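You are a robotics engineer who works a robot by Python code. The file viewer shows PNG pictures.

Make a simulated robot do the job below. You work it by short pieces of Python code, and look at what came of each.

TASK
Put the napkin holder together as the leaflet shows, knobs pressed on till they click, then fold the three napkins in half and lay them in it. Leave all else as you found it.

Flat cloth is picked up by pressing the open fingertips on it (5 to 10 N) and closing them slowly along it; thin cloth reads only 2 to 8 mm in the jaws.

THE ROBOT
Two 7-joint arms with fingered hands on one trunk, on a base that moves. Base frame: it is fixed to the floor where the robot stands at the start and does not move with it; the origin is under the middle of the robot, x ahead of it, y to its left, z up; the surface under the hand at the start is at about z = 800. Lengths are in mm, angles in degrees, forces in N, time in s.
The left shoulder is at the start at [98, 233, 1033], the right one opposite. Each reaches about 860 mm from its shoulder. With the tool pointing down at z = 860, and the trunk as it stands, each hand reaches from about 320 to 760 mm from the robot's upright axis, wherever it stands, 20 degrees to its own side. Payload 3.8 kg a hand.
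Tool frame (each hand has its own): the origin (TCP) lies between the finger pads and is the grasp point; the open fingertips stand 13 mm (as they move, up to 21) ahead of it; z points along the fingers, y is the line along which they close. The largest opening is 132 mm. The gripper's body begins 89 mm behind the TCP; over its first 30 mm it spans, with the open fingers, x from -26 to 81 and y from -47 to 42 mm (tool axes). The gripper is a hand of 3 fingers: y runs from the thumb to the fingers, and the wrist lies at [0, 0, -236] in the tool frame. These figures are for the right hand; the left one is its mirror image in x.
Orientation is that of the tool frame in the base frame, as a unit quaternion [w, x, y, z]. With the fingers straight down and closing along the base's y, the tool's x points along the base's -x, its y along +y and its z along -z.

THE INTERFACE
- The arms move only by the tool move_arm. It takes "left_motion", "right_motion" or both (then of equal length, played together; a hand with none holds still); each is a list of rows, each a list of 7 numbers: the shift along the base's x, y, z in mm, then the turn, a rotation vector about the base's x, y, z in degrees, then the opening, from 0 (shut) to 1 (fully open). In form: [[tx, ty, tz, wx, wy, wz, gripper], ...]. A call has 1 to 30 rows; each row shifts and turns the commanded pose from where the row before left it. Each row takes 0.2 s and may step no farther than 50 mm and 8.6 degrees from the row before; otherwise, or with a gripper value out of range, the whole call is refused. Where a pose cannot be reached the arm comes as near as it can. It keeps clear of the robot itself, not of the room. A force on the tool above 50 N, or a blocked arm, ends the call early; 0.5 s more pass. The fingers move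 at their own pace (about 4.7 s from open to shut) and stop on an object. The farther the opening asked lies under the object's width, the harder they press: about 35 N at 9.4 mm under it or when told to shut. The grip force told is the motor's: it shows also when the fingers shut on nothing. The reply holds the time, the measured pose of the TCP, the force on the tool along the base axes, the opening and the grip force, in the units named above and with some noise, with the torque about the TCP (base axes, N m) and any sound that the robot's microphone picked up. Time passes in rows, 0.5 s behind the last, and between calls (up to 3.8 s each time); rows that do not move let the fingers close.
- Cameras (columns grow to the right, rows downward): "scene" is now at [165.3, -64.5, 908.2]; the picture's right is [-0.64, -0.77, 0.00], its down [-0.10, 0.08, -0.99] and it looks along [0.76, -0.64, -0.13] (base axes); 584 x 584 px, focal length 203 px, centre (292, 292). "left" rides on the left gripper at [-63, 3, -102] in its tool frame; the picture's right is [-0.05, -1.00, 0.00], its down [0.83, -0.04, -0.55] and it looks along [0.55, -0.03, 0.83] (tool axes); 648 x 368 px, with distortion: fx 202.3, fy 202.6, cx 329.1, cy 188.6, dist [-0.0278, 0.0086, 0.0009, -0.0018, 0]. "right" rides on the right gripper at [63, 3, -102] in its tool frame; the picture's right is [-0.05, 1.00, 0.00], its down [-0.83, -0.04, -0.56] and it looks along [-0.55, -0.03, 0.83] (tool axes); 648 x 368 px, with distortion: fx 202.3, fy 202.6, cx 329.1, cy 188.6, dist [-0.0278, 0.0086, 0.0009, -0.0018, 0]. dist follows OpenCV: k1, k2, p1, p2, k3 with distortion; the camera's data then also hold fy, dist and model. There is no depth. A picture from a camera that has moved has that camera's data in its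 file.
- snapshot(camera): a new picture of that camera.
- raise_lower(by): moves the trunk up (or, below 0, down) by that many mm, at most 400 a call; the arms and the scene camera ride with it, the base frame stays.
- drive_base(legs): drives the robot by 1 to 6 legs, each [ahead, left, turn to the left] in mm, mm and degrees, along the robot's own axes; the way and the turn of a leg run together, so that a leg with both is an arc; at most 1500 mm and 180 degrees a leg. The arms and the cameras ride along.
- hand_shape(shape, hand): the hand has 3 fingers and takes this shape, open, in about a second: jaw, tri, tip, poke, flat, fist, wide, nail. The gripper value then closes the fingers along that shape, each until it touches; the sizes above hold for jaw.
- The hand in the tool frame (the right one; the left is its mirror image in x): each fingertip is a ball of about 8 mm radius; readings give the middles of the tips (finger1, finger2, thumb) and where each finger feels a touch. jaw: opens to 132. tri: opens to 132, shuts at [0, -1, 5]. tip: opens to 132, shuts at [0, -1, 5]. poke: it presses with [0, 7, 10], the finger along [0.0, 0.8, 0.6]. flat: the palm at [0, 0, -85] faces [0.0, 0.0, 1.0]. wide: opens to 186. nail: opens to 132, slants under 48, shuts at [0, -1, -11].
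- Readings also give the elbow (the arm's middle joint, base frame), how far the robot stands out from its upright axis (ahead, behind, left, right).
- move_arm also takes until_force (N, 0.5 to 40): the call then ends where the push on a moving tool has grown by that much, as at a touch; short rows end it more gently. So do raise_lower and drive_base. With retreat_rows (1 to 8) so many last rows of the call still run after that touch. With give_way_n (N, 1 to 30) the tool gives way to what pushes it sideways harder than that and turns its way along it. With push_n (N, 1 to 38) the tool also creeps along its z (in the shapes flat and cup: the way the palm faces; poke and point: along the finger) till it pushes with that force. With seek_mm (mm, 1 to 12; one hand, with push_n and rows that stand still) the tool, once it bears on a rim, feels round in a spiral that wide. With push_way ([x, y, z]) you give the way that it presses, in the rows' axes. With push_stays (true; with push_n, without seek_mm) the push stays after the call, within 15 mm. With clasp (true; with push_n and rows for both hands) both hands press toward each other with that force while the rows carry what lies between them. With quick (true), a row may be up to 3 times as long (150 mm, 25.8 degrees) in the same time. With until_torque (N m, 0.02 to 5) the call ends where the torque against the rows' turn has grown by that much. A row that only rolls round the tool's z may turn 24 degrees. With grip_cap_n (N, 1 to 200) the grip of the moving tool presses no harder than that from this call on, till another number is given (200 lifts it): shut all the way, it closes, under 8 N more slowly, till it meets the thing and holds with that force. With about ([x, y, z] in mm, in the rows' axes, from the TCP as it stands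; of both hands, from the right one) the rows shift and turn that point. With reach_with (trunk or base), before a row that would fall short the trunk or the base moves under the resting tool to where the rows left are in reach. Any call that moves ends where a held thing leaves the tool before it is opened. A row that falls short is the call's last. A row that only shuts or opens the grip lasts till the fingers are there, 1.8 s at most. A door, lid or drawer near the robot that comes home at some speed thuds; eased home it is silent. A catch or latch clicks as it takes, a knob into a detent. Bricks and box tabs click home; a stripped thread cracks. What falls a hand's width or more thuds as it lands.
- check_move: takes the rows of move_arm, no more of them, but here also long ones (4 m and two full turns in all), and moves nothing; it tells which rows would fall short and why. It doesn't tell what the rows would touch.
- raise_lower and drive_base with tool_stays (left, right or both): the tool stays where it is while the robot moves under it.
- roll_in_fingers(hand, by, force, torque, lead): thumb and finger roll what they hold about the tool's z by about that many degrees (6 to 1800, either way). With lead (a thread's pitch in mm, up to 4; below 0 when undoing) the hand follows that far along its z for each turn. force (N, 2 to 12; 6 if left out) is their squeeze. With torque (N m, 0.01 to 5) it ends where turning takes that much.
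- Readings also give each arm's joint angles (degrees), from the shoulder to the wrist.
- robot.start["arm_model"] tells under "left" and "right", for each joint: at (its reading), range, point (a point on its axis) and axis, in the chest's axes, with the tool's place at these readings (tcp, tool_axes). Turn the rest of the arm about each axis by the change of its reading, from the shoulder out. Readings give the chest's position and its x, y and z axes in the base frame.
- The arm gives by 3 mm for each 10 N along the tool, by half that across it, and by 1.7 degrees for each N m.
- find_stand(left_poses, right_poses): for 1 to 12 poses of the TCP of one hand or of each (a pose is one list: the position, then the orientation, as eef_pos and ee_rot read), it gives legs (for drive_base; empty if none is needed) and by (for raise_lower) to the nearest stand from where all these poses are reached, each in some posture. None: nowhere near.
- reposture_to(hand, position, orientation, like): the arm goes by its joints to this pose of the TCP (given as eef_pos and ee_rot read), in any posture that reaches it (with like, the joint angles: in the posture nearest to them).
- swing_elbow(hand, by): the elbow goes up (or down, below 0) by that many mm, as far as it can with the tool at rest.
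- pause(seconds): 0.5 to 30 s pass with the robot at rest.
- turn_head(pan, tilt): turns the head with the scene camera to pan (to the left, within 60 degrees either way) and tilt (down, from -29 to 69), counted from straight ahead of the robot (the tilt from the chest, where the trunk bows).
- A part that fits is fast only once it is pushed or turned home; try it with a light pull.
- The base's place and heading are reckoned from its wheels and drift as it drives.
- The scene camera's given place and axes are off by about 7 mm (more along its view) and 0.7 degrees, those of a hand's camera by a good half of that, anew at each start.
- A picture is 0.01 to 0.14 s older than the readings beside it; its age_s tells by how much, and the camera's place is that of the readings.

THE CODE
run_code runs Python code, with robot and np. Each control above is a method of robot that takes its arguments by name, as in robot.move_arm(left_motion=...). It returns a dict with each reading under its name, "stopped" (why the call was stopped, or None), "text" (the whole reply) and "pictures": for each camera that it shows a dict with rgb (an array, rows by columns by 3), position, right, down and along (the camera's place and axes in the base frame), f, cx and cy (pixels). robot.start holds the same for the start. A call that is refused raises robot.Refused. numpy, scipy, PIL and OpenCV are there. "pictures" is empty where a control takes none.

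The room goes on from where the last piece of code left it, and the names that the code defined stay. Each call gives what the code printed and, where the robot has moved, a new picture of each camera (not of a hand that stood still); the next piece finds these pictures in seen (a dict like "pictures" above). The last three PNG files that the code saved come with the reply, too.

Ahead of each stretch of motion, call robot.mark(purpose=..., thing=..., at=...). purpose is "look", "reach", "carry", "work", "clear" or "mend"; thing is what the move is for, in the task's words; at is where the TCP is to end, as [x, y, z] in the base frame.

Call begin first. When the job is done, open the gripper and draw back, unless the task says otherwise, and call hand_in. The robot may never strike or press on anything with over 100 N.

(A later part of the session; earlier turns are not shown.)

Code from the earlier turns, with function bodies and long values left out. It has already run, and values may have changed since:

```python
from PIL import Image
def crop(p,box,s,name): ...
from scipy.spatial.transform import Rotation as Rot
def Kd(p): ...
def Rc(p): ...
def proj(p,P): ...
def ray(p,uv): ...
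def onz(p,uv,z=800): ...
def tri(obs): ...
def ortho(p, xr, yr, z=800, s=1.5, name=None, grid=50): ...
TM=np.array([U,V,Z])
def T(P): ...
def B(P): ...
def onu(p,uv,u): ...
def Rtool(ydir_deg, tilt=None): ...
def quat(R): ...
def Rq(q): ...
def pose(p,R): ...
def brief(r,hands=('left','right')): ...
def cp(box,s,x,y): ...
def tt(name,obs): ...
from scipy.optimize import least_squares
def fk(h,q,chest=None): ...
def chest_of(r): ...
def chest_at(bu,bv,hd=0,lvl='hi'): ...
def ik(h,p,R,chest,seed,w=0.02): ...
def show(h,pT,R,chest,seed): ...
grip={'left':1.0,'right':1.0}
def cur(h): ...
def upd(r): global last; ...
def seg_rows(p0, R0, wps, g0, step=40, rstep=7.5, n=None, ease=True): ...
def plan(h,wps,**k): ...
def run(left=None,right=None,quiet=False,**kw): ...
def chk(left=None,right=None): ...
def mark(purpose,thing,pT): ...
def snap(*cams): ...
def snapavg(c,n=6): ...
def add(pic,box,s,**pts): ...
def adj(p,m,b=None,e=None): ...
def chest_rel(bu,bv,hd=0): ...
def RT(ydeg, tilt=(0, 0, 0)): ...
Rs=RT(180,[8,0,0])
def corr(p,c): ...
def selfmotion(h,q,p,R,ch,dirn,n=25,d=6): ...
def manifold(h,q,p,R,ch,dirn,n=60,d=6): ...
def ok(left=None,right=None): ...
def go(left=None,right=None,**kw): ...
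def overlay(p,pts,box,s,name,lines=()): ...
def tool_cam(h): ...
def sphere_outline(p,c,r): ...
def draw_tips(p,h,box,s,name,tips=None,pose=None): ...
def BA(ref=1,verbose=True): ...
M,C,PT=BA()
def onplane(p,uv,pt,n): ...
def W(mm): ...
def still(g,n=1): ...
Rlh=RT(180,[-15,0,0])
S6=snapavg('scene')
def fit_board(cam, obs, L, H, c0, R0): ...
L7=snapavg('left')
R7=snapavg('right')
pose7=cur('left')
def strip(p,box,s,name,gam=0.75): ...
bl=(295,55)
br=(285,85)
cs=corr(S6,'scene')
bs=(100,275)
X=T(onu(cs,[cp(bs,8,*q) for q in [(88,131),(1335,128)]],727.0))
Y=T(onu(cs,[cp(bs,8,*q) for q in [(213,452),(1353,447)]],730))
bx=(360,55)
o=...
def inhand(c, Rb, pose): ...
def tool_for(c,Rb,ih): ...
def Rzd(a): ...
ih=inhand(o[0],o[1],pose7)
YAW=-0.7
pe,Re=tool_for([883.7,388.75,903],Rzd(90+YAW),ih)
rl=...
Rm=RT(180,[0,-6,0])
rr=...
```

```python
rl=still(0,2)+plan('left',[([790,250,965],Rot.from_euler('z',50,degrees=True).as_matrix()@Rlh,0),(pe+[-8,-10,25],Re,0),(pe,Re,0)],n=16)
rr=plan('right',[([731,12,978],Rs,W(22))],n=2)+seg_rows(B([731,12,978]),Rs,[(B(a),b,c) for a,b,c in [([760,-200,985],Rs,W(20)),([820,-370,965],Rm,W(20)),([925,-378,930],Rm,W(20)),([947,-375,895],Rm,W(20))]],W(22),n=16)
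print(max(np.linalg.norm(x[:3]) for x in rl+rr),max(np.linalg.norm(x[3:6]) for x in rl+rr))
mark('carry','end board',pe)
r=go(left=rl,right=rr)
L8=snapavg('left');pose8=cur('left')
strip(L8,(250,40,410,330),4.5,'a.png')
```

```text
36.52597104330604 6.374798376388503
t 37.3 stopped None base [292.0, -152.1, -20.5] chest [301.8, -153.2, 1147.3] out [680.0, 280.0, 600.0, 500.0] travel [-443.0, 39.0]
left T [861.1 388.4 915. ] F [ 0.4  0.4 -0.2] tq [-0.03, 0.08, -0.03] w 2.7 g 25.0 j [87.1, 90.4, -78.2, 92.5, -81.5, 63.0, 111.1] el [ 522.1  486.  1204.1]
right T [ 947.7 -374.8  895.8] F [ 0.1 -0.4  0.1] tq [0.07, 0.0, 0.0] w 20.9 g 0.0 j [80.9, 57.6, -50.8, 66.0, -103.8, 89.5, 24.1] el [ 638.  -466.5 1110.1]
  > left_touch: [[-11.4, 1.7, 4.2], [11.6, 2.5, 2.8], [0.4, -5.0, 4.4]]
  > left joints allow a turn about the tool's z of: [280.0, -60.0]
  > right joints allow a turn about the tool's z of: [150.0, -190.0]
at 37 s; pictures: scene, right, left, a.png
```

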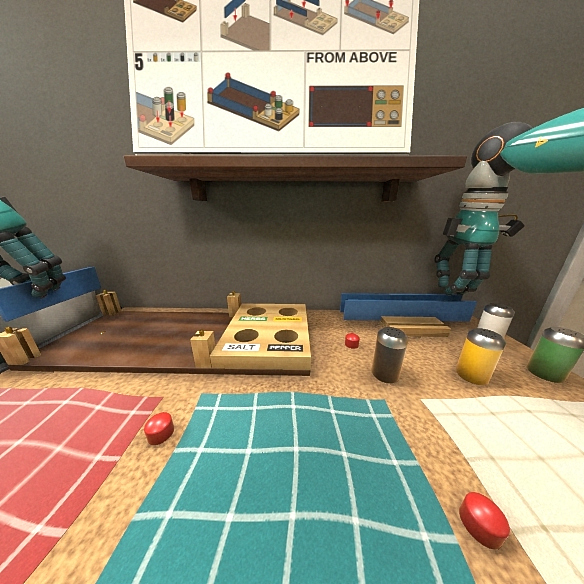

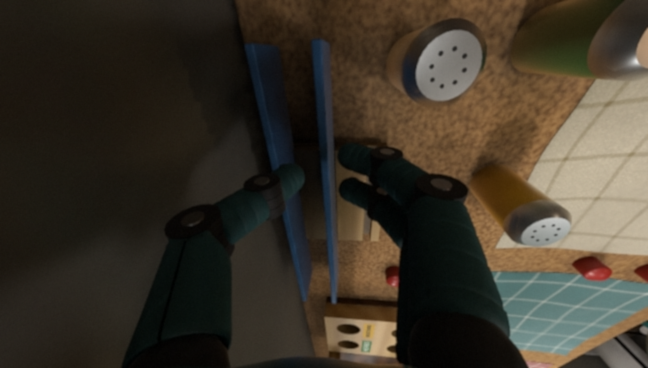

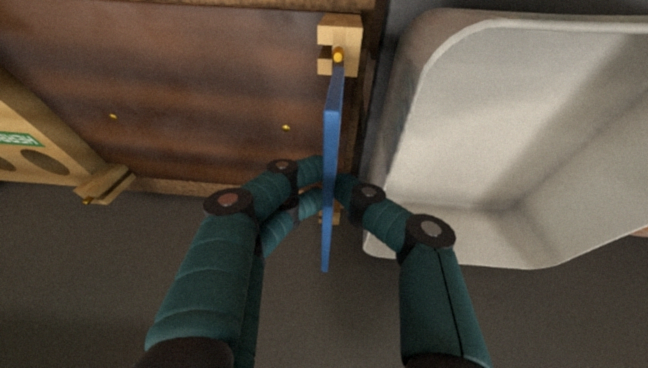

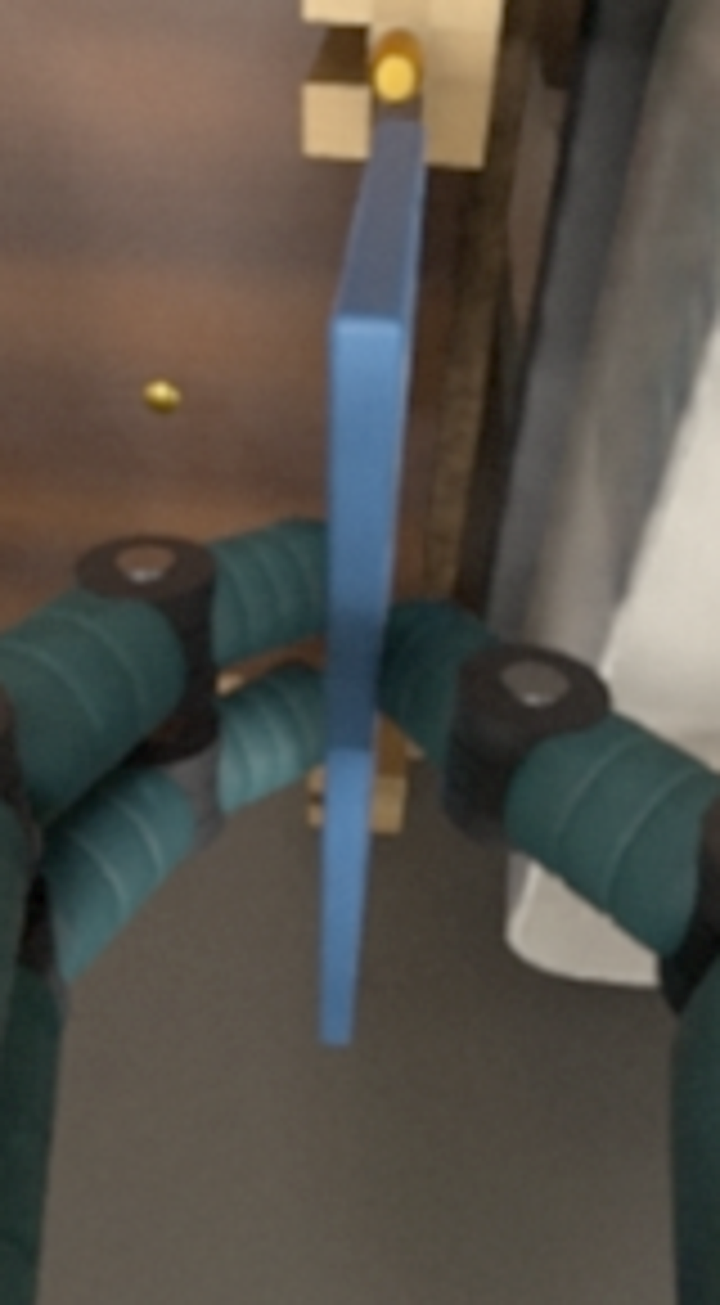

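```python
def multi(p,boxes,s,name,gam=0.8):
    ims=[np.array(Image.fromarray(p['rgb']).crop(b).resize(((b[2]-b[0])*s,(b[3]-b[1])*s),Image.BICUBIC)) for b in boxes]
    Hh=max(i.shape[0] for i in ims); im=np.hstack([np.pad(i,((0,Hh-i.shape[0]),(0,0),(0,0))) for i in ims])
    Image.fromarray((255*(im/255.)**gam).astype(np.uint8)).save(name)
    offs=np.r_[0,np.cumsum([i.shape[1] for i in ims])]
    def f(x,y):
        k=min(np.searchsorted(offs,x,side='right')-1,len(boxes)-1); return cp(boxes[k],s,x-offs[k],y)
    return f
f8=multi(L8,[(310,15,370,90),(310,195,350,235),(65,160,140,215)],9,'a.png')
```

```text
at 37 s; pictures: a.png
```

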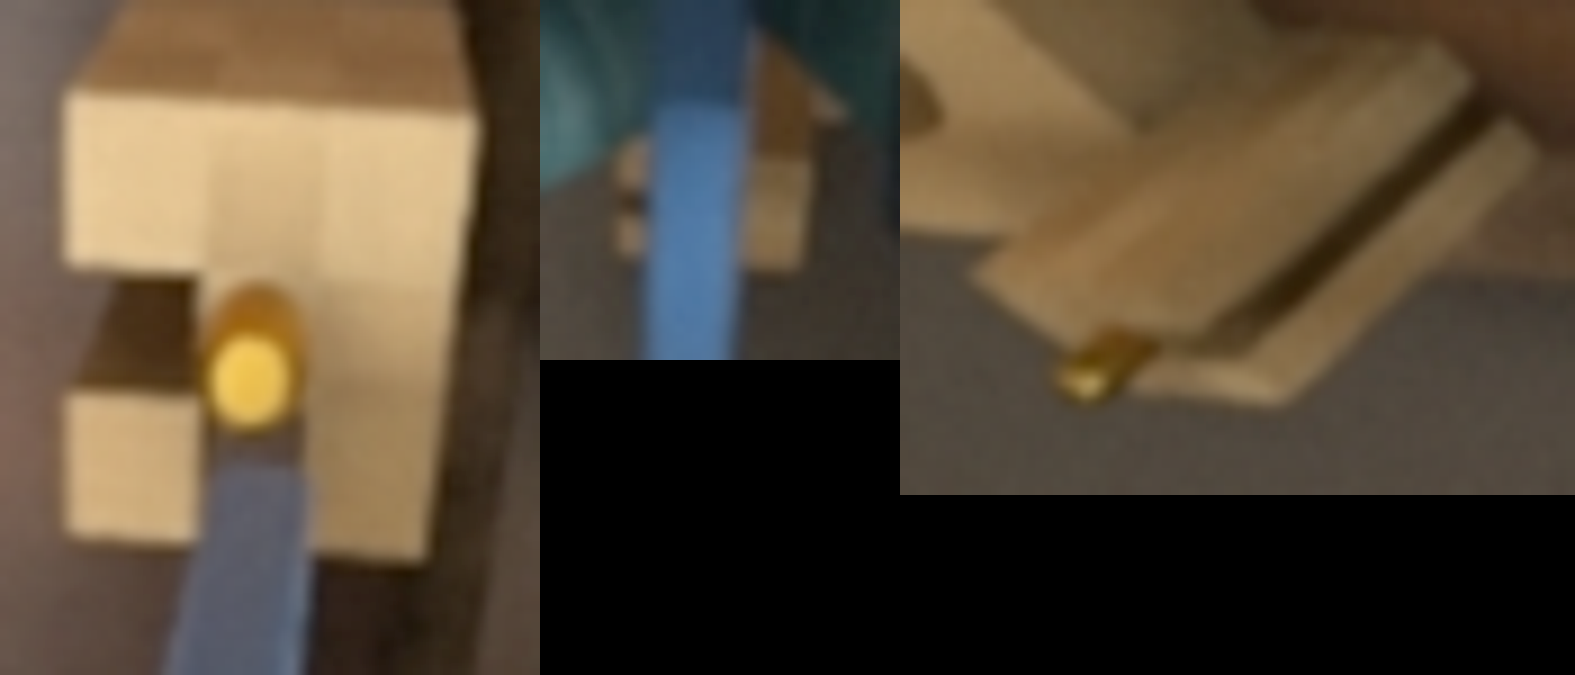

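```python
HA,HB,HS,HZ=165.4,295.0,12.15,862.7
PC=dict(FR=np.array([0,0,0.]),FL=np.array([0,HB,0.]),BR=np.array([HA,0,0.]),BL=np.array([HA,HB,0.]))
HM={}
for k,c_ in PC.items():
    HM[k]=c_
    for n_,d_ in dict(fl=(-1,1),fr=(-1,-1),bl=(1,1),br=(1,-1)).items(): HM[k+'_'+n_]=c_+[d_[0]*HS,d_[1]*HS,0]
H0=np.array([797.6,94.5,HZ])
for k in ('screwL','screwR','hS','hP','hH','hM','bFR','bBR'): HM[k]=Rzd(-YAW)@(PT[k]-H0)
def fit_holder(cam,obs,sp=3,sr=0.35):
    loc=np.array([HM[k] if isinstance(k,str) else k for k in obs]);uv=np.array(list(obs.values()))
    cc=T(cam['position'])
    def tf(x): 
        R=Rot.from_rotvec(np.radians(x[3:])).as_matrix(); return lambda q:(np.asarray(q)@Rzd(YAW).T+H0-cc)@R.T+cc+x[:3], R@Rzd(YAW)
    def f(x): return np.r_[(proj(cam,B(tf(x)[0](loc)))-uv).ravel()/.35,x[:3]/sp,x[3:]/sr]
    s=least_squares(f,np.zeros(6)); print('holder fit',s.x.round(2),dict(zip(obs,(s.fun[:-6]*.35).reshape(-1,2).round(1).tolist())))
    return tf(s.x)
c8=corr(L8,'left')
hf,hR=fit_holder(c8,dict(FL_fr=f8(66,90),FL_fl=f8(481,114),FL_bl=f8(429,563),FL_br=f8(65,538),BL_fl=f8(812,158),BL_bl=f8(803,271),BL_br=f8(617,255),BR_fr=f8(972,275),BR_bl=f8(1283,407),screwL=cp((250,40),4.5,161,397)))
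print('FL',hf(HM['FL']).round(1),'BL',hf(HM['BL']).round(1))
print('slot',T(onz(c8,[f8(67,267),f8(67,390),f8(198,274),f8(198,395)],hf(HM['FL'])[2])))
b8=(250,40)
for L_,H_ in ((157,47.5),(156,47),(158,48)):
    o=fit_board(c8,[((0,1,-1),f8(260,466)),((0,1,1),cp(b8,4.5,367,318)),((0,-1,1),cp(b8,4.5,335,1048))],L_,H_,np.array([883.7,388.7,903.]),Rzd(90+YAW))
    print(o[0].round(1),o[2],[(o[0]+o[1]@np.array([0,s*L_/2,-H_/2])).round(1) for s in (1,-1)])
```

```text
holder fit [ 0.87 -1.74 -0.31 -0.07 -0.11  0.17] {'FL_fr': [-0.4, 0.2], 'FL_fl': [-0.4, 0.2], 'FL_bl': [-0.5, -0.2], 'FL_br': [0.4, 0.0], 'BL_fl': [0.5, 0.7], 'BL_bl': [0.1, -0.0], 'BL_br': [0.8, 0.1], 'BR_fr': [-0.9, 0.0], 'BR_bl': [0.3, -0.4], 'screwL': [1.0, -1.0]}
FL [802.4 387.7 862.5] BL [967.7 386.1 862.8]
slot [[798.8 375.7 862.5]
 [805.5 375.5 862.5]
 [798.8 383.8 862.5]
 [805.4 384.  862.5]]
[882.6 387.7 904.4] [ 0.28  0.26 -0.06] [array([804. , 388.9, 881. ]), array([961. , 386.8, 880.3])]
[881.8 387.7 905.1] [ 0.29  0.3  -0.06] [array([803.7, 388.9, 882. ]), array([959.7, 386.8, 881.2])]
[883.4 387.7 903.6] [ 0.28  0.22 -0.06] [array([804.3, 388.8, 879.9]), array([962.3, 386.7, 879.3])]
at 37 s; pictures: none, as the robot has not moved
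```

```python
def nudge(h,steps,g=None):
    # steps: list of (dT(3), rotT(3))
    g=grip[h] if g is None else g
    return [[*map(float,B(s[:3])),*map(float,B(s[3:6] if len(s)>3 else [0,0,0])),float(g)] for s in steps]
mark('work','end board',[863.5,387.5,862])
r=run(left=nudge('left',[(2.6,-0.95,-4,0,0,0.18),(0,0,-6),(0,0,-4),(0,0,-3),(0,0,-3),(0,0,-3),(0,0,-3)]),until_force=2.5)
L9=snapavg('left'); f9=multi(L9,[(300,15,380,110),(305,195,355,285)],9,'a.png')
```

```text
t 39.1 stopped None base [292.0, -152.1, -20.5] chest [302.0, -153.2, 1147.2] out [680.0, 280.0, 590.0, 500.0] travel [-443.0, 39.0]
left T [863.7 387.7 888.6] F [-0.1  0.2 -0.3] tq [-0.03, 0.02, -0.01] w 2.7 g 25.2 j [84.6, 88.6, -78.9, 91.6, -82.9, 60.0, 111.4] el [ 528.3  483.9 1193. ]
  > left_touch: [[-11.5, 2.4, 3.6], [12.2, 2.6, 4.5], [0.4, -3.7, 3.7]]
  > left joints allow a turn about the tool's z of: [280.0, -60.0]
at 39 s; pictures: scene, left, a.png
```

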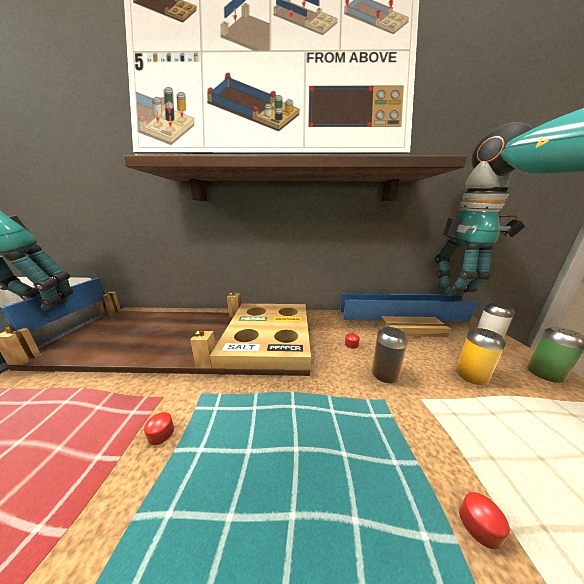

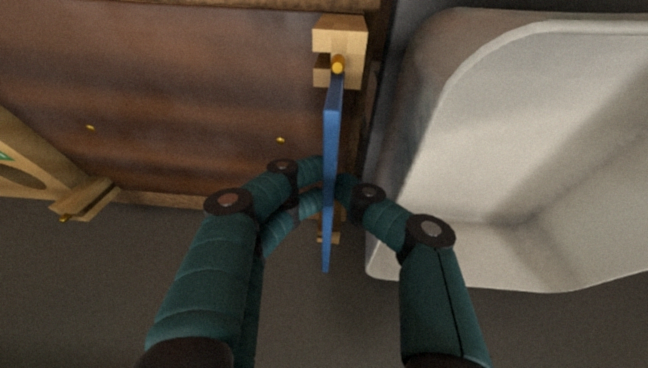

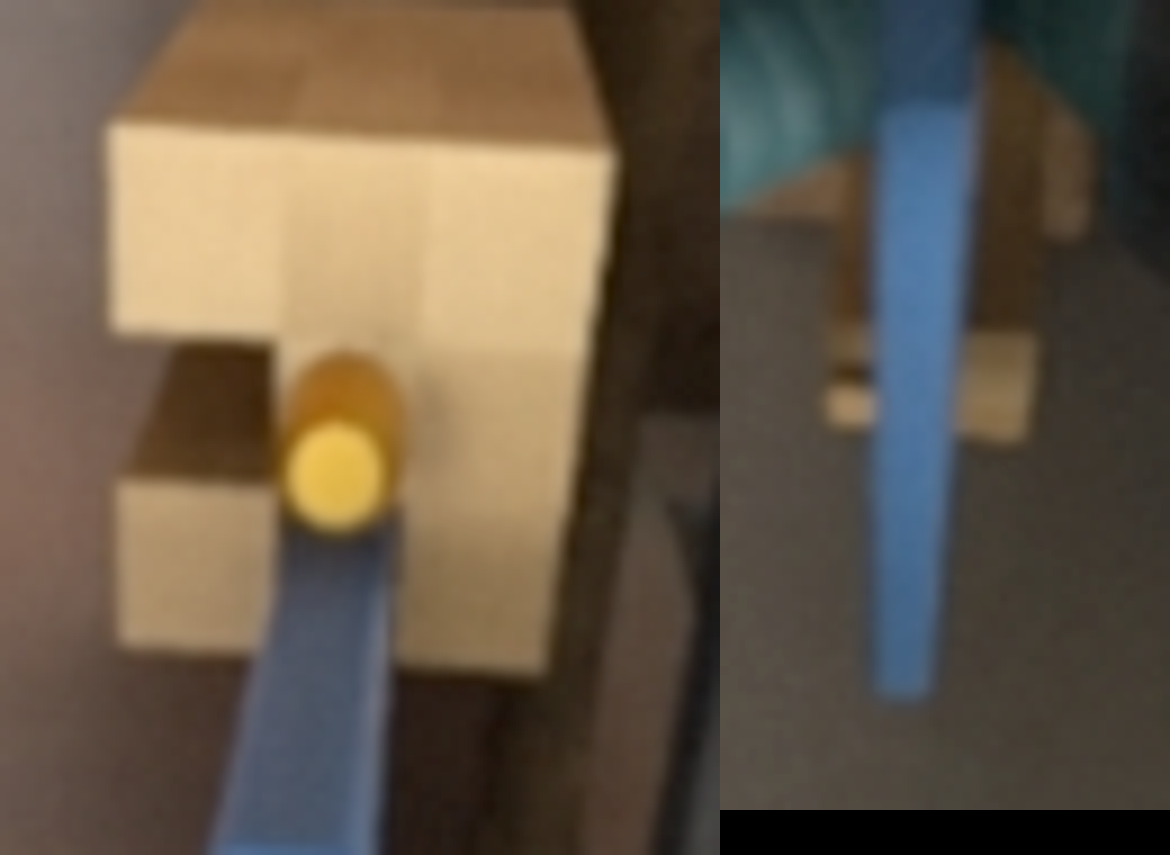

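```python
r=run(left=nudge('left',[(0,0,-5)]*5),until_force=2.5)
if not r['stopped']:
    mark('clear','end board',[863,387,900])
    r=run(left=still(W(16),3))
```

```text
t 40.7 stopped stopped in row 5 (left hand): the force on the tool changed by as much as was asked; the commanded pose now lies on the row's line, as far along as the tool got base [292.0, -152.1, -20.5] chest [301.9, -153.2, 1147.2] out [680.0, 280.0, 590.0, 500.0] travel [-443.0, 39.0]
left T [863.7 387.2 870.9] F [-0.   0.6 -0.4] tq [-0.05, 0.05, -0.03] w 2.7 g 25.4 j [82.9, 87.6, -79.3, 91.2, -83.9, 57.9, 111.7] el [ 531.7  483.2 1186. ]
  > left_touch: [[-11.4, 3.0, 4.0], [12.5, 1.3, 3.8], [-0.6, -3.2, 4.6]]
  > left joints allow a turn about the tool's z of: [280.0, -60.0]
  > stopped in row 5 (left hand): the force on the tool changed by as much as was asked; the commanded pose now lies on the row's line, as far along as the tool got
at 41 s; pictures: scene, left
```

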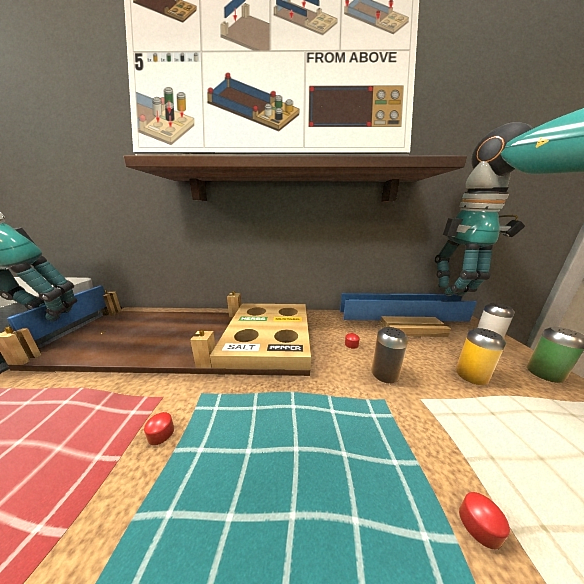

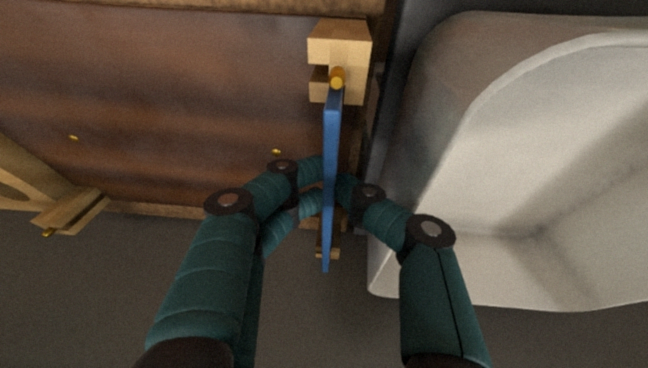

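```python
mark('clear','end board',[863,387,875])
r=run(left=nudge('left',[(0,0,1),(0,0,0),(0,0,0)],g=W(12)))
S10=snapavg('scene');L10=snapavg('left'); crop(S10,(0,255,160,375),8,'a.png')
```

```text
t 41.7 stopped None base [292.0, -152.1, -20.5] chest [301.8, -153.3, 1147.2] out [680.0, 280.0, 590.0, 500.0] travel [-443.0, 39.0]
left T [863.9 388.  872. ] F [ 0.1 -0.5 -0.1] tq [0.01, 0.01, 0.0] w 8.9 g 0.0 j [83.0, 87.7, -79.3, 91.2, -83.8, 58.0, 111.6] el [ 531.6  483.  1186.8]
  > left_mean force: [0.02, -0.45, -0.12]
  > left_touch: [-, -, [-1.9, -42.6, -22.1]]
  > right_mean force: [-0.39, -0.35, 0.08]
  > left joints allow a turn about the tool's z of: [280.0, -60.0]
at 42 s; pictures: scene, left, a.png
```

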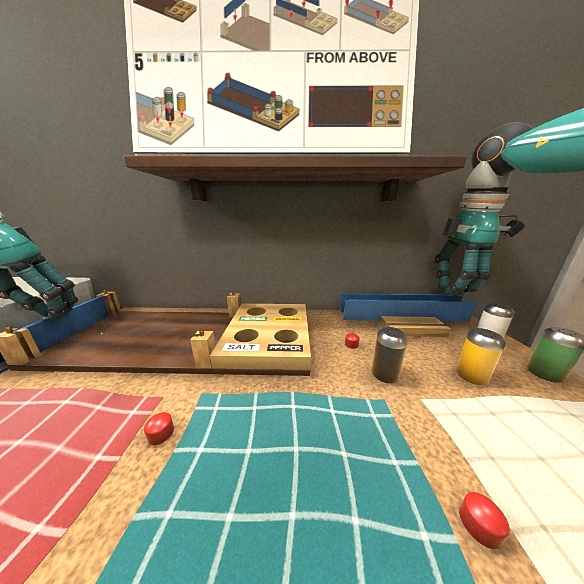

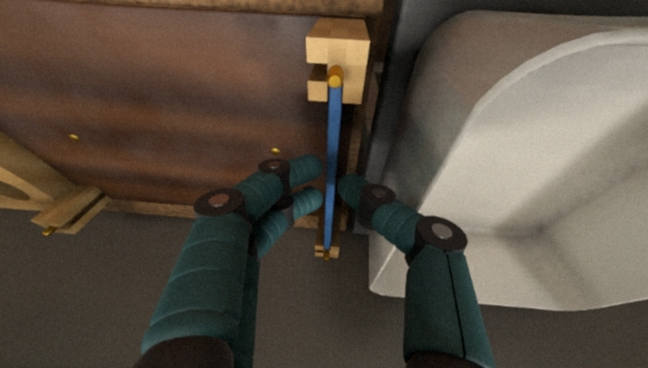

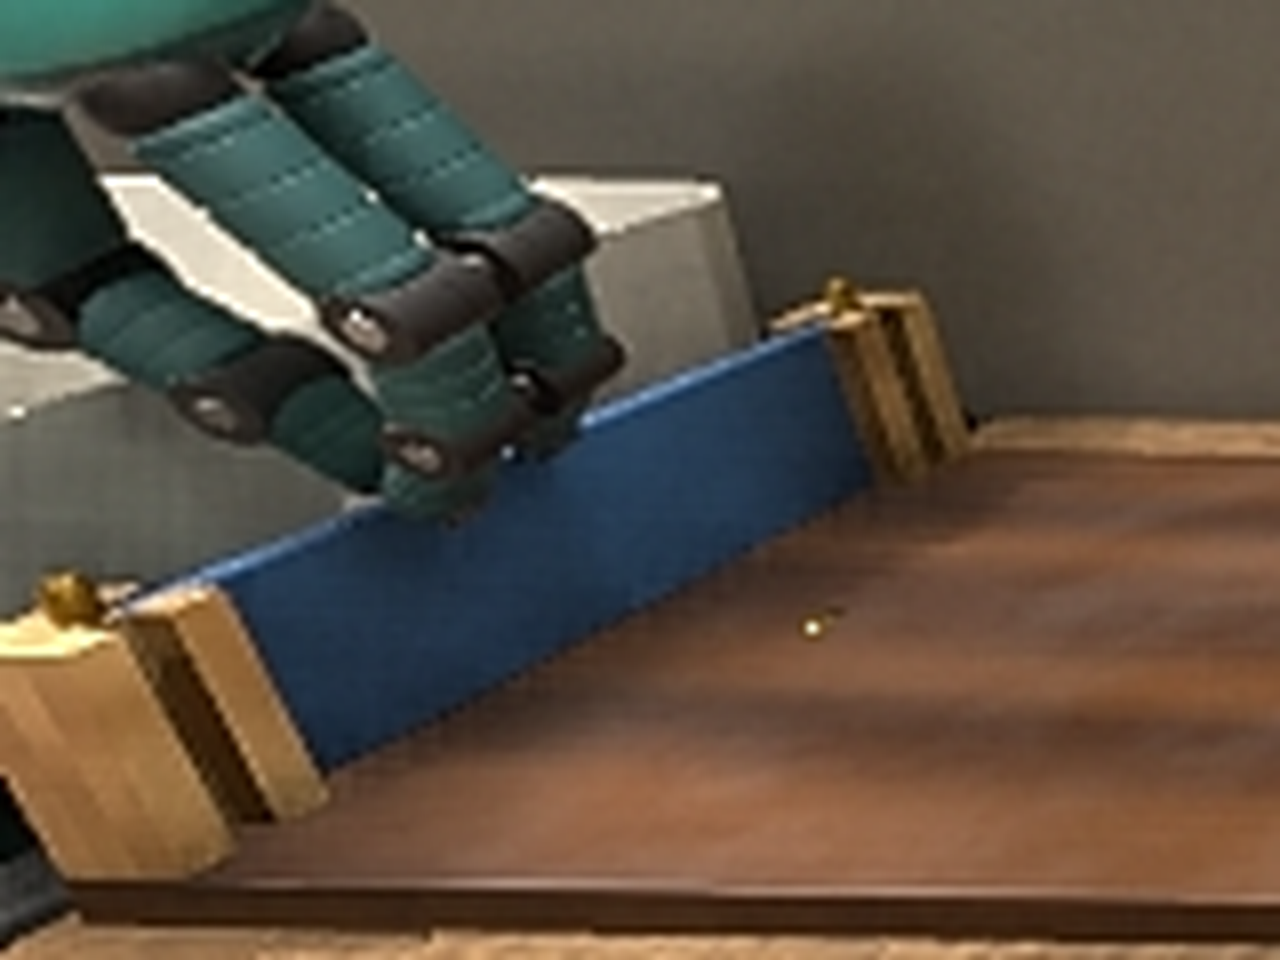

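```python
Rlw=RT(180)
mark('clear','end board',[790,375,975])
r=go(left=plan('left',[([862,383,905],None,W(20)),([830,378,950],RT(230),W(20)),([790,375,975],Rlw,W(20))],step=30))
R10=snapavg('right'); f10=multi(R10,[(235,30,345,100),(290,255,350,315)],8,'a.png',gam=0.6); strip(R10,(200,0,330,368),3,'b.png',gam=0.5)
```

```text
t 45.3 stopped None base [292.0, -152.1, -20.5] chest [302.0, -153.2, 1146.9] out [680.0, 280.0, 600.0, 500.0] travel [-443.0, 39.0]
left T [788.7 375.  974.7] F [ 0.4 -0.3 -0.1] tq [0.07, 0.07, -0.01] w 19.6 g 0.0 j [92.6, 93.0, -73.3, 98.8, -78.0, 86.9, 26.8] el [ 512.8  485.6 1223.1]
  > left joints allow a turn about the tool's z of: [200.0, -140.0]
at 45 s; pictures: scene, left, a.png, b.png
```

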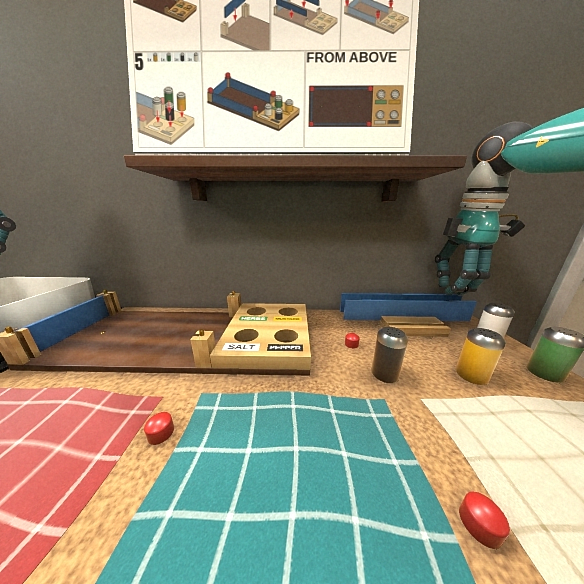

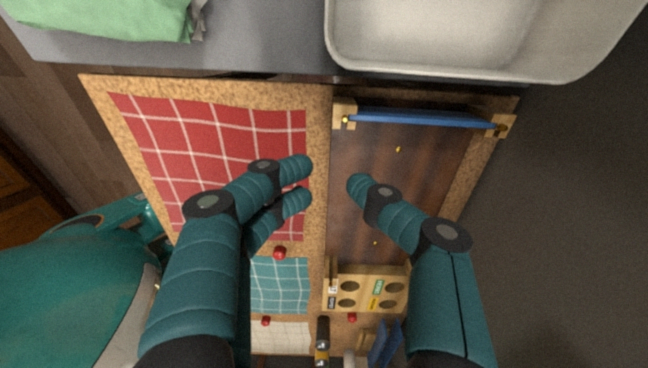

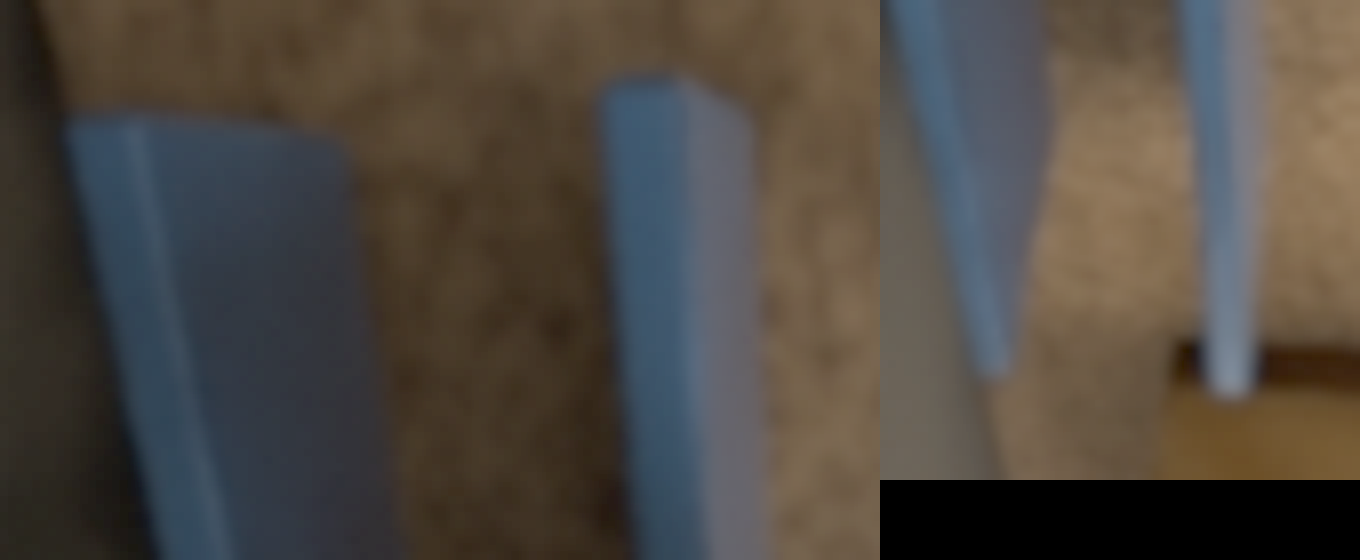

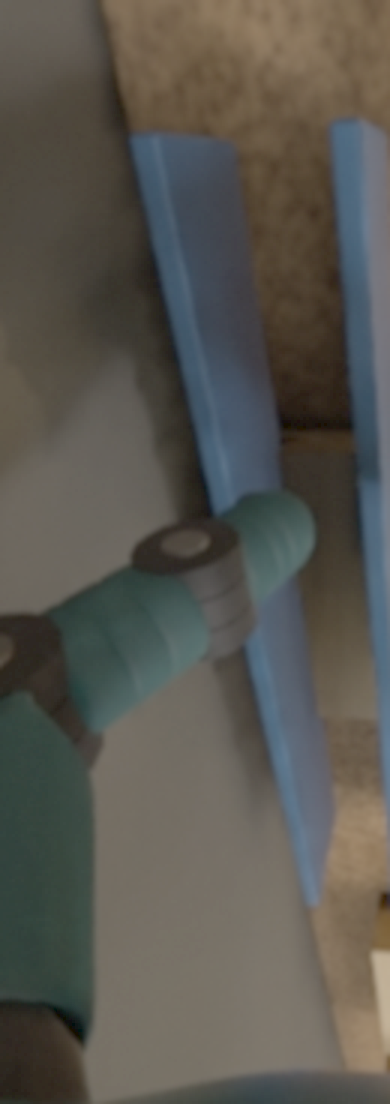

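```python
c10=corr(R10,'right')
for z in (857,859):
    print('mid',T(onz(c10,[f10(600,82),f10(688,80),f10(1210,399),f10(1250,399)],z)).tolist())
    print('back',T(onz(c10,[f10(66,122),f10(140,118),f10(978,378),f10(1008,378)],z)).tolist())
print('bottoms',T(onz(c10,[f10(752,118),f10(346,145)],811)).tolist())
print('table edge',T(onz(c10,[cp((200,0),3,*q) for q in [(101,0),(124,110),(318,960),(343,1060)]],800)).tolist())
print(cur('right')[0]@TM.T, T(cur('right')[1].T*100))
```

```text
mid [[954.2, -445.1, 857.0], [947.8, -444.8, 857.0], [957.6, -154.8, 857.0], [950.7, -155.7, 857.0]]
back [[994.8, -445.5, 857.0], [989.0, -445.3, 857.0], [997.8, -156.0, 857.0], [992.4, -156.8, 857.0]]
mid [[953.8, -445.0, 859.0], [947.5, -444.7, 859.0], [957.2, -158.8, 859.0], [950.4, -159.7, 859.0]]
back [[993.9, -445.3, 859.0], [988.2, -445.2, 859.0], [996.8, -160.0, 859.0], [991.5, -160.7, 859.0]]
bottoms [[948.0, -444.5, 811.0], [988.2, -444.9, 811.0]]
table edge [[1020.6, -478.1, 800.0], [1021.4, -455.4, 800.0], [1027.4, 29.8, 800.0], [1028.1, 217.1, 800.0]]
[ 946.86555744 -375.25637388  895.9       ] [[  -1.5 -100.     0.1]
 [ -99.4    1.5  -10.8]
 [  10.8   -0.3  -99.4]]
at 45 s; pictures: none, as the robot has not moved
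```

```python
mark('reach','side board',[951,-375,849])
r=go(right=plan('right',[([950.6,-375,876],Rm,W(16)),([951,-375,849],Rm,W(16))],step=14)+still(W(16),0))
r=run(right=still(0,4),grip_cap_n=30)
mark('carry','side board',[798,165,905])
r=go(right=plan('right',[([950,-375,878],Rm,0)],step=10))
```

```text
t 46.8 stopped None base [292.0, -152.1, -20.5] chest [302.0, -153.3, 1147.0] out [680.0, 280.0, 600.0, 490.0] travel [-443.0, 39.0]
right T [ 951.7 -375.   848.9] F [-0.1 -0.4  0. ] tq [0.04, -0.04, 0.01] w 16.7 g 0.1 j [78.0, 54.9, -52.1, 62.9, -105.5, 84.6, 22.8] el [ 639.4 -458.6 1088.9]
  > right joints allow a turn about the tool's z of: [150.0, -190.0]
t 48.5 stopped None base [292.0, -152.1, -20.5] chest [302.0, -153.3, 1146.9] out [680.0, 280.0, 600.0, 490.0] travel [-443.0, 39.0]
right T [ 951.3 -375.1  848.5] F [-1.3 -0.3  0.1] tq [0.08, 0.02, 0.02] w 4.2 g 30.0 j [78.0, 54.9, -52.2, 62.9, -105.5, 84.7, 22.8] el [ 639.4 -458.6 1088.9]
  > left_mean force: [0.4, -0.14, -0.13]
  > right_mean force: [-0.7, -0.05, 0.25]
  > right_touch: [[11.4, 4.7, 3.9], [-12.2, 3.8, 4.6], [-0.1, -2.6, 3.5]]
  > right joints allow a turn about the tool's z of: [150.0, -190.0]
t 49.8 stopped None base [292.0, -152.1, -20.5] chest [302.2, -153.3, 1146.9] out [680.0, 280.0, 600.0, 490.0] travel [-443.0, 39.0]
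right T [ 950.3 -374.1  878.2] F [-0.4 -0.4 -0.6] tq [0.0, -0.07, 0.01] w 4.4 g 30.2 j [80.0, 56.5, -51.5, 64.8, -104.5, 87.6, 23.7] el [ 639.6 -462.6 1103.2]
  > right_touch: [[10.7, 3.3, 4.5], [-12.4, 4.7, 3.9], [0.1, -1.6, 3.9]]
  > right joints allow a turn about the tool's z of: [150.0, -190.0]
at 50 s; pictures: scene, right
```

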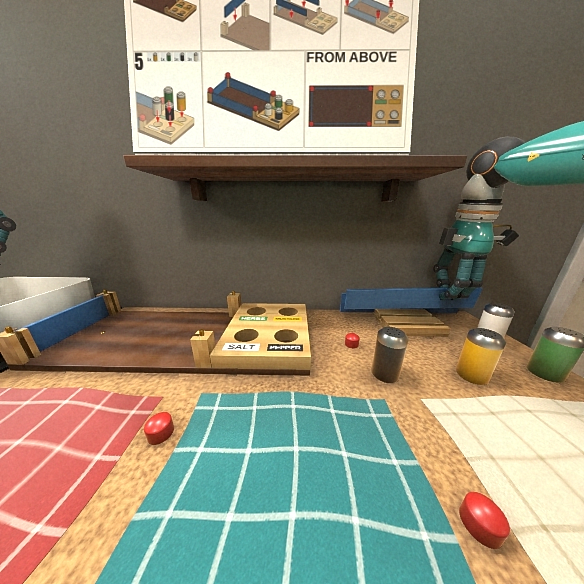

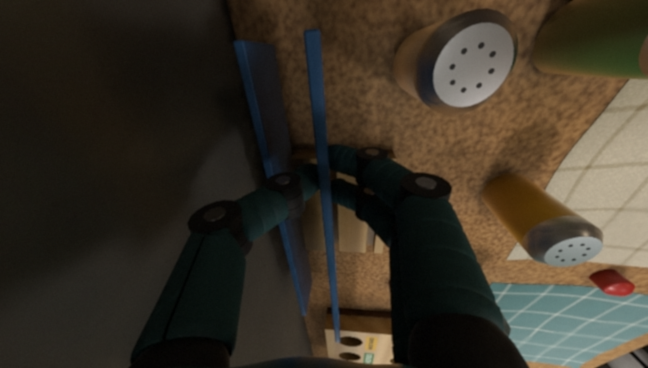

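```python
Rf=RT(180,[0,3.3,0])
mark('carry','side board',[798,167,922])
r=go(right=plan('right',[([940,-377,925],Rm,0),([840,-365,940],Rm,0),([795,-200,938],RT(180),0),([798,100,930],Rf,0),([798,167,922],Rf,0)],step=42))
R11=snapavg('right');L11=snapavg('left');S11=snapavg('scene');pose11=cur('right')
fr=multi(R11,[(280,15,350,110),(305,270,375,365)],9,'a.png'); fl=multi(L11,[(305,85,385,175),(300,215,370,305)],9,'b.png'); crop(S11,(0,270,260,385),6,'c.png')
```

```text
t 54.0 stopped None base [292.0, -152.1, -20.5] chest [302.0, -153.7, 1147.2] out [540.0, 280.0, 600.0, 320.0] travel [-443.0, 39.0]
right T [797.  166.8 921.2] F [-0.1  0.4 -0.7] tq [-0.09, 0.03, 0.0] w 4.0 g 29.9 j [113.2, -9.1, -65.6, 28.7, -94.0, 93.1, 60.8] el [ 639.3  -77.7 1153. ]
  > right_touch: [[11.3, 3.8, 3.9], [-11.8, 3.8, 4.1], [0.1, -1.8, 3.1]]
  > right joints allow a turn about the tool's z of: [110.0, -230.0]
at 54 s; pictures: scene, right, a.png, b.png, c.png
```

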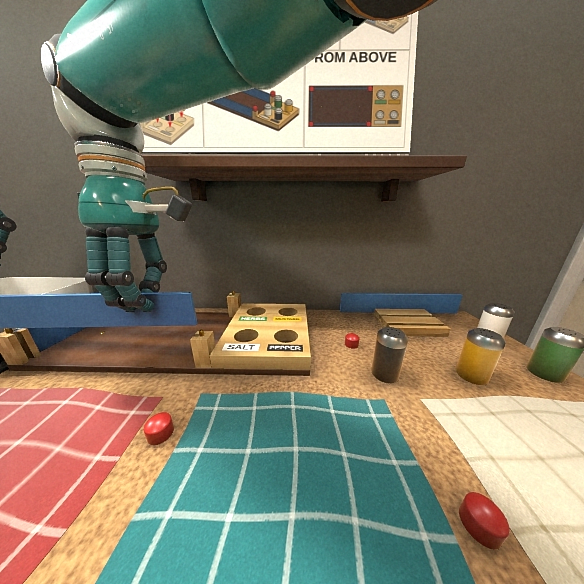

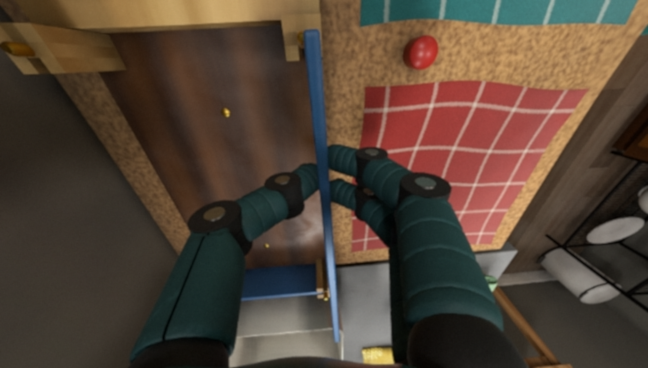

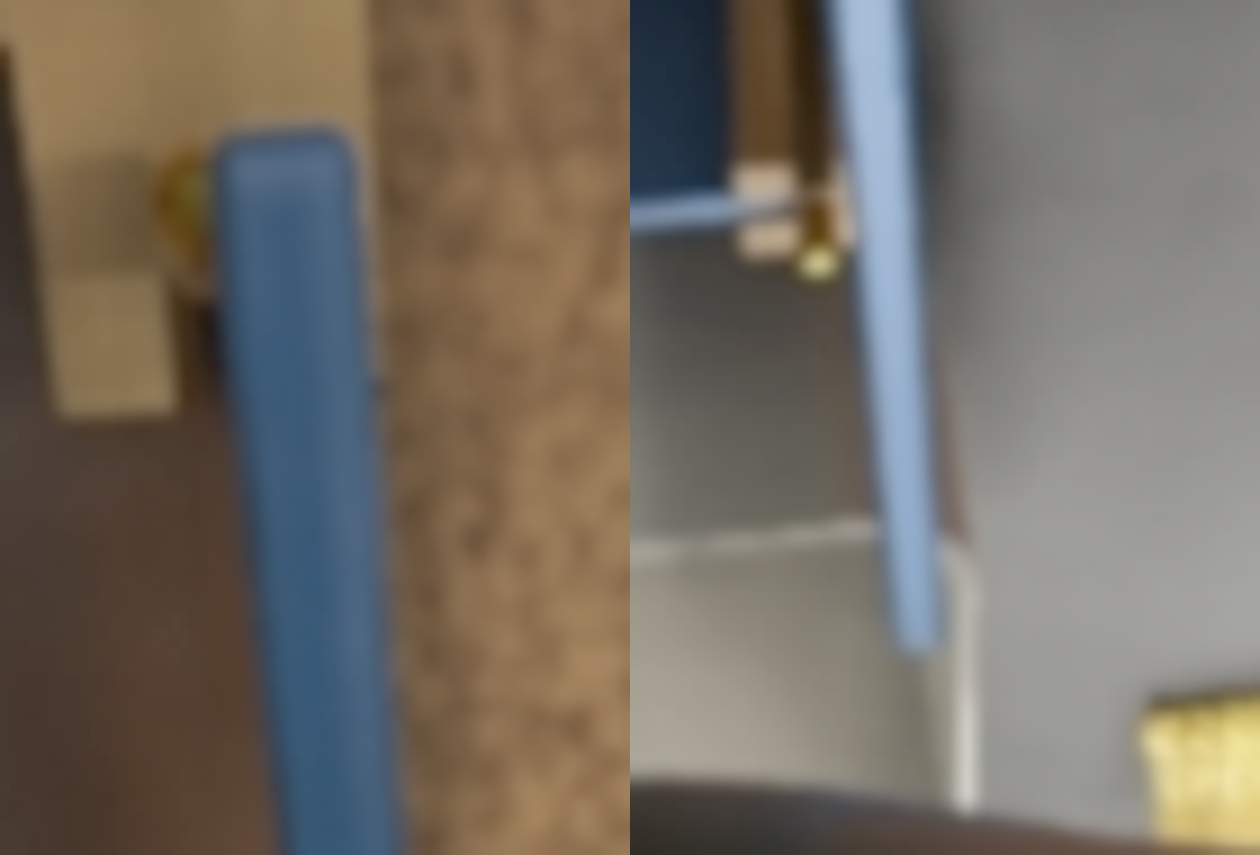

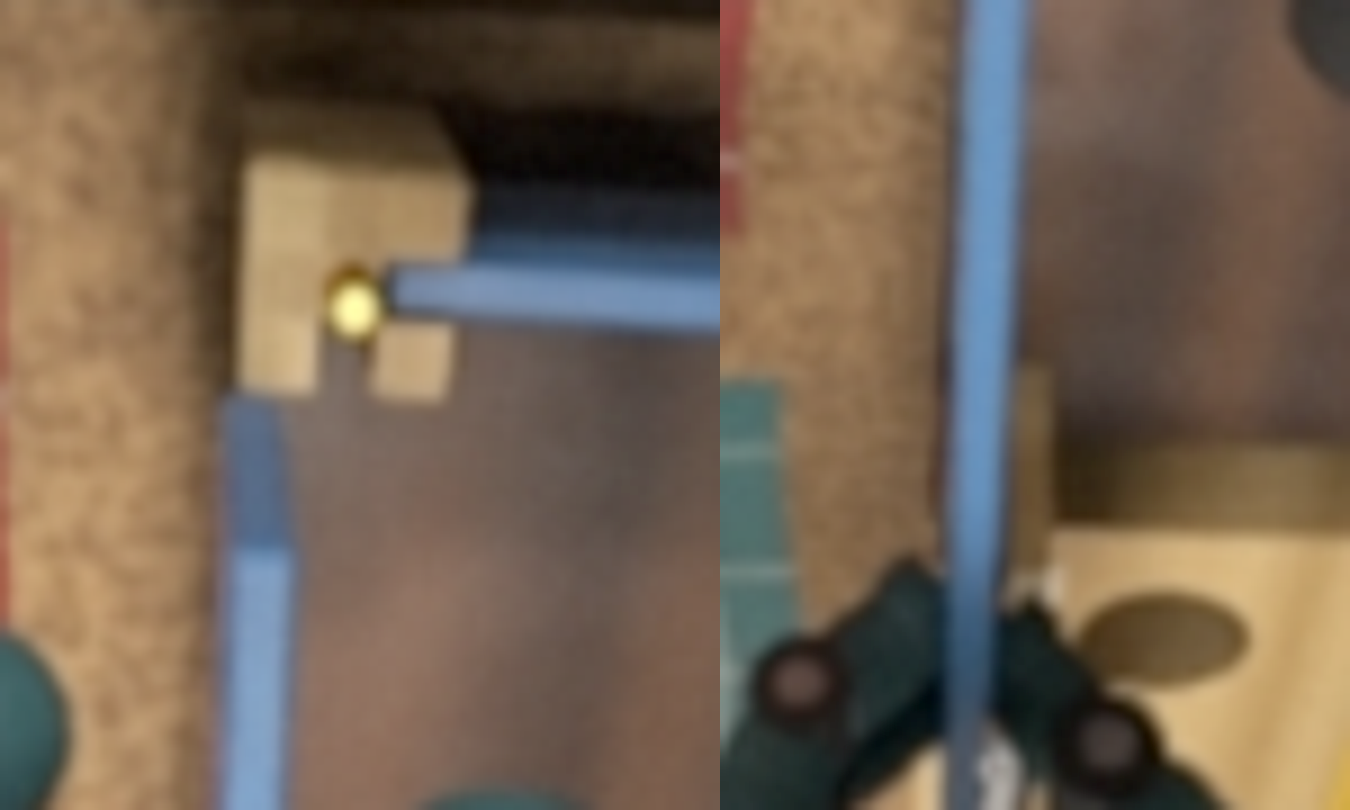

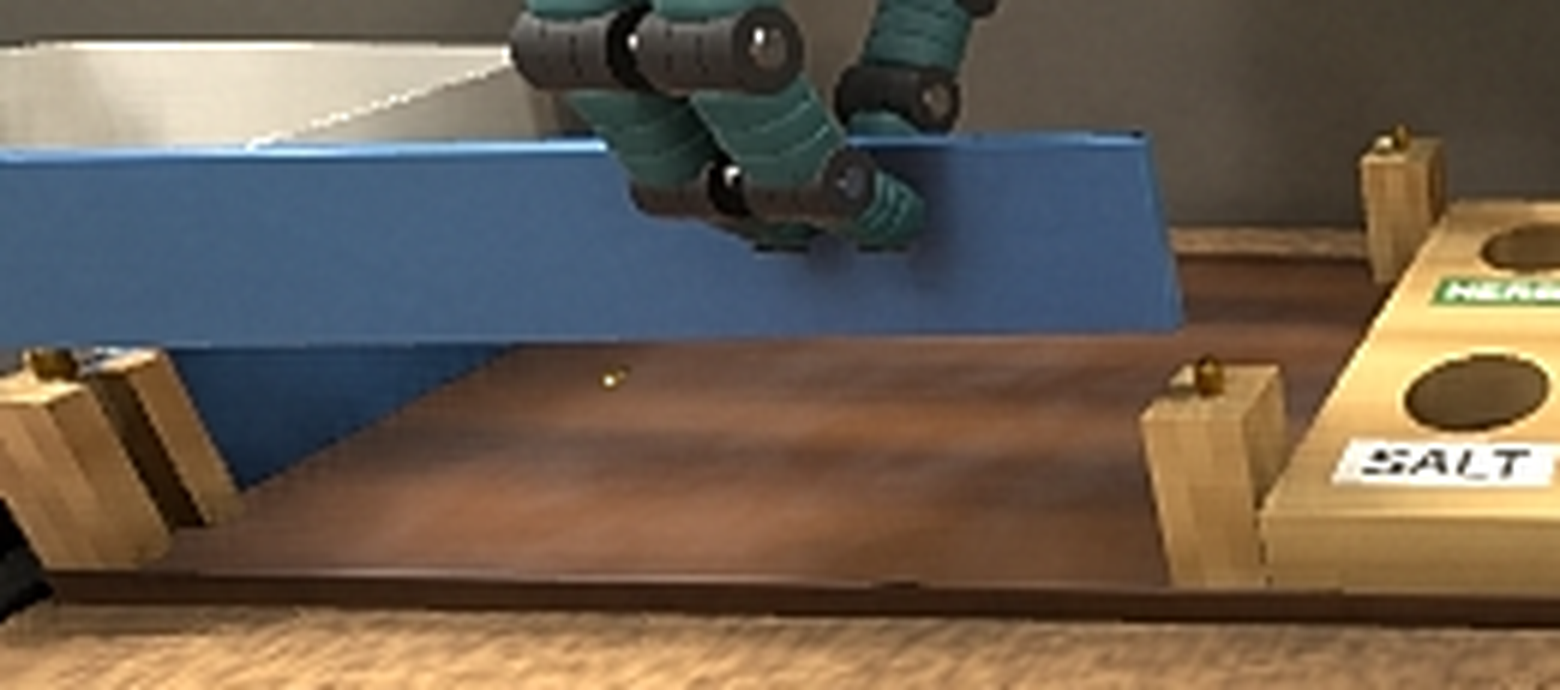

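```python
def HW(q): return np.asarray(q,float)@Rzd(YAW).T+H0
def joint_fit(views,L,H,c0,R0,sb=6,th=5.0,fitL=True):
    # views: list of (cam, holder obs dict, board obs list); board obs: (loc,uv) or (locA,locB,uv) for a point on an edge
    def unpack(x):
        cams=[adj(v[0],np.zeros(6),None,x[7+6*i:][:6]) for i,v in enumerate(views)]
        R=Rot.from_rotvec(np.radians(x[3:6])).as_matrix()@R0
        return cams,x[:3],R,np.array([th/2,(L+x[6])/2,H/2])
    def f(x,show=False):
        cams,c,R,d=unpack(x);res=[]
        for i,(v,cm) in enumerate(zip(views,cams)):
            r1=[(proj(cm,B(HW(HM[k] if isinstance(k,str) else k)))-uv) for k,uv in v[1].items()]
            r2=[]
            for o in v[2]:
                if len(o)==2: r2.append(proj(cm,B(c+R@(np.array(o[0])*d)))-o[1])
                else:
                    a=B(c+R@(np.array(o[0])*d))-cm['position'];b=B(c+R@(np.array(o[1])*d))-cm['position'];n=np.cross(a,b);n/=np.linalg.norm(n)
                    r2.append(np.array([200*ray(cm,o[2])[0]@n]))
            if show: print(i,x[7+6*i:][:6].round(2),{k:a.round(1).tolist() for k,a in zip(v[1],r1)},[a.round(1).tolist() for a in r2])
            res+=[a/.35 for a in r1+r2]+[x[7+6*i:][:6]/[3,3,3,.35,.35,.35]]
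        res+=[(x[:3]-c0)/10,x[3:6]/sb,[x[6]/1.0]]
        return np.concatenate(res)
    s=least_squares(f,np.r_[c0,np.zeros(4+6*len(views))],loss='soft_l1',f_scale=2);f(s.x,True)
    cams,c,R,d=unpack(s.x); print('centre',c.round(1),'rot',s.x[3:6].round(2),'L',2*d[1])
    for sg in (1,-1): print(' end',sg,'bottom',(Rzd(-YAW)@(c+R@(np.array([0,sg,-1])*d)-H0)).round(1),'top',(Rzd(-YAW)@(c+R@(np.array([0,sg,1])*d)-H0)).round(1))
    return c,R,s.x[3:6],cams
fs_=lambda x,y:cp((0,270),6,x,y)
g=multi(R11,[(0,15,130,85),(215,100,240,125),(255,233,280,258)],8,'a.png'); g2=multi(L11,[(485,105,525,145),(388,138,410,160),(363,232,385,254)],10,'b.png')
```

```text
at 54 s; pictures: a.png, b.png
```

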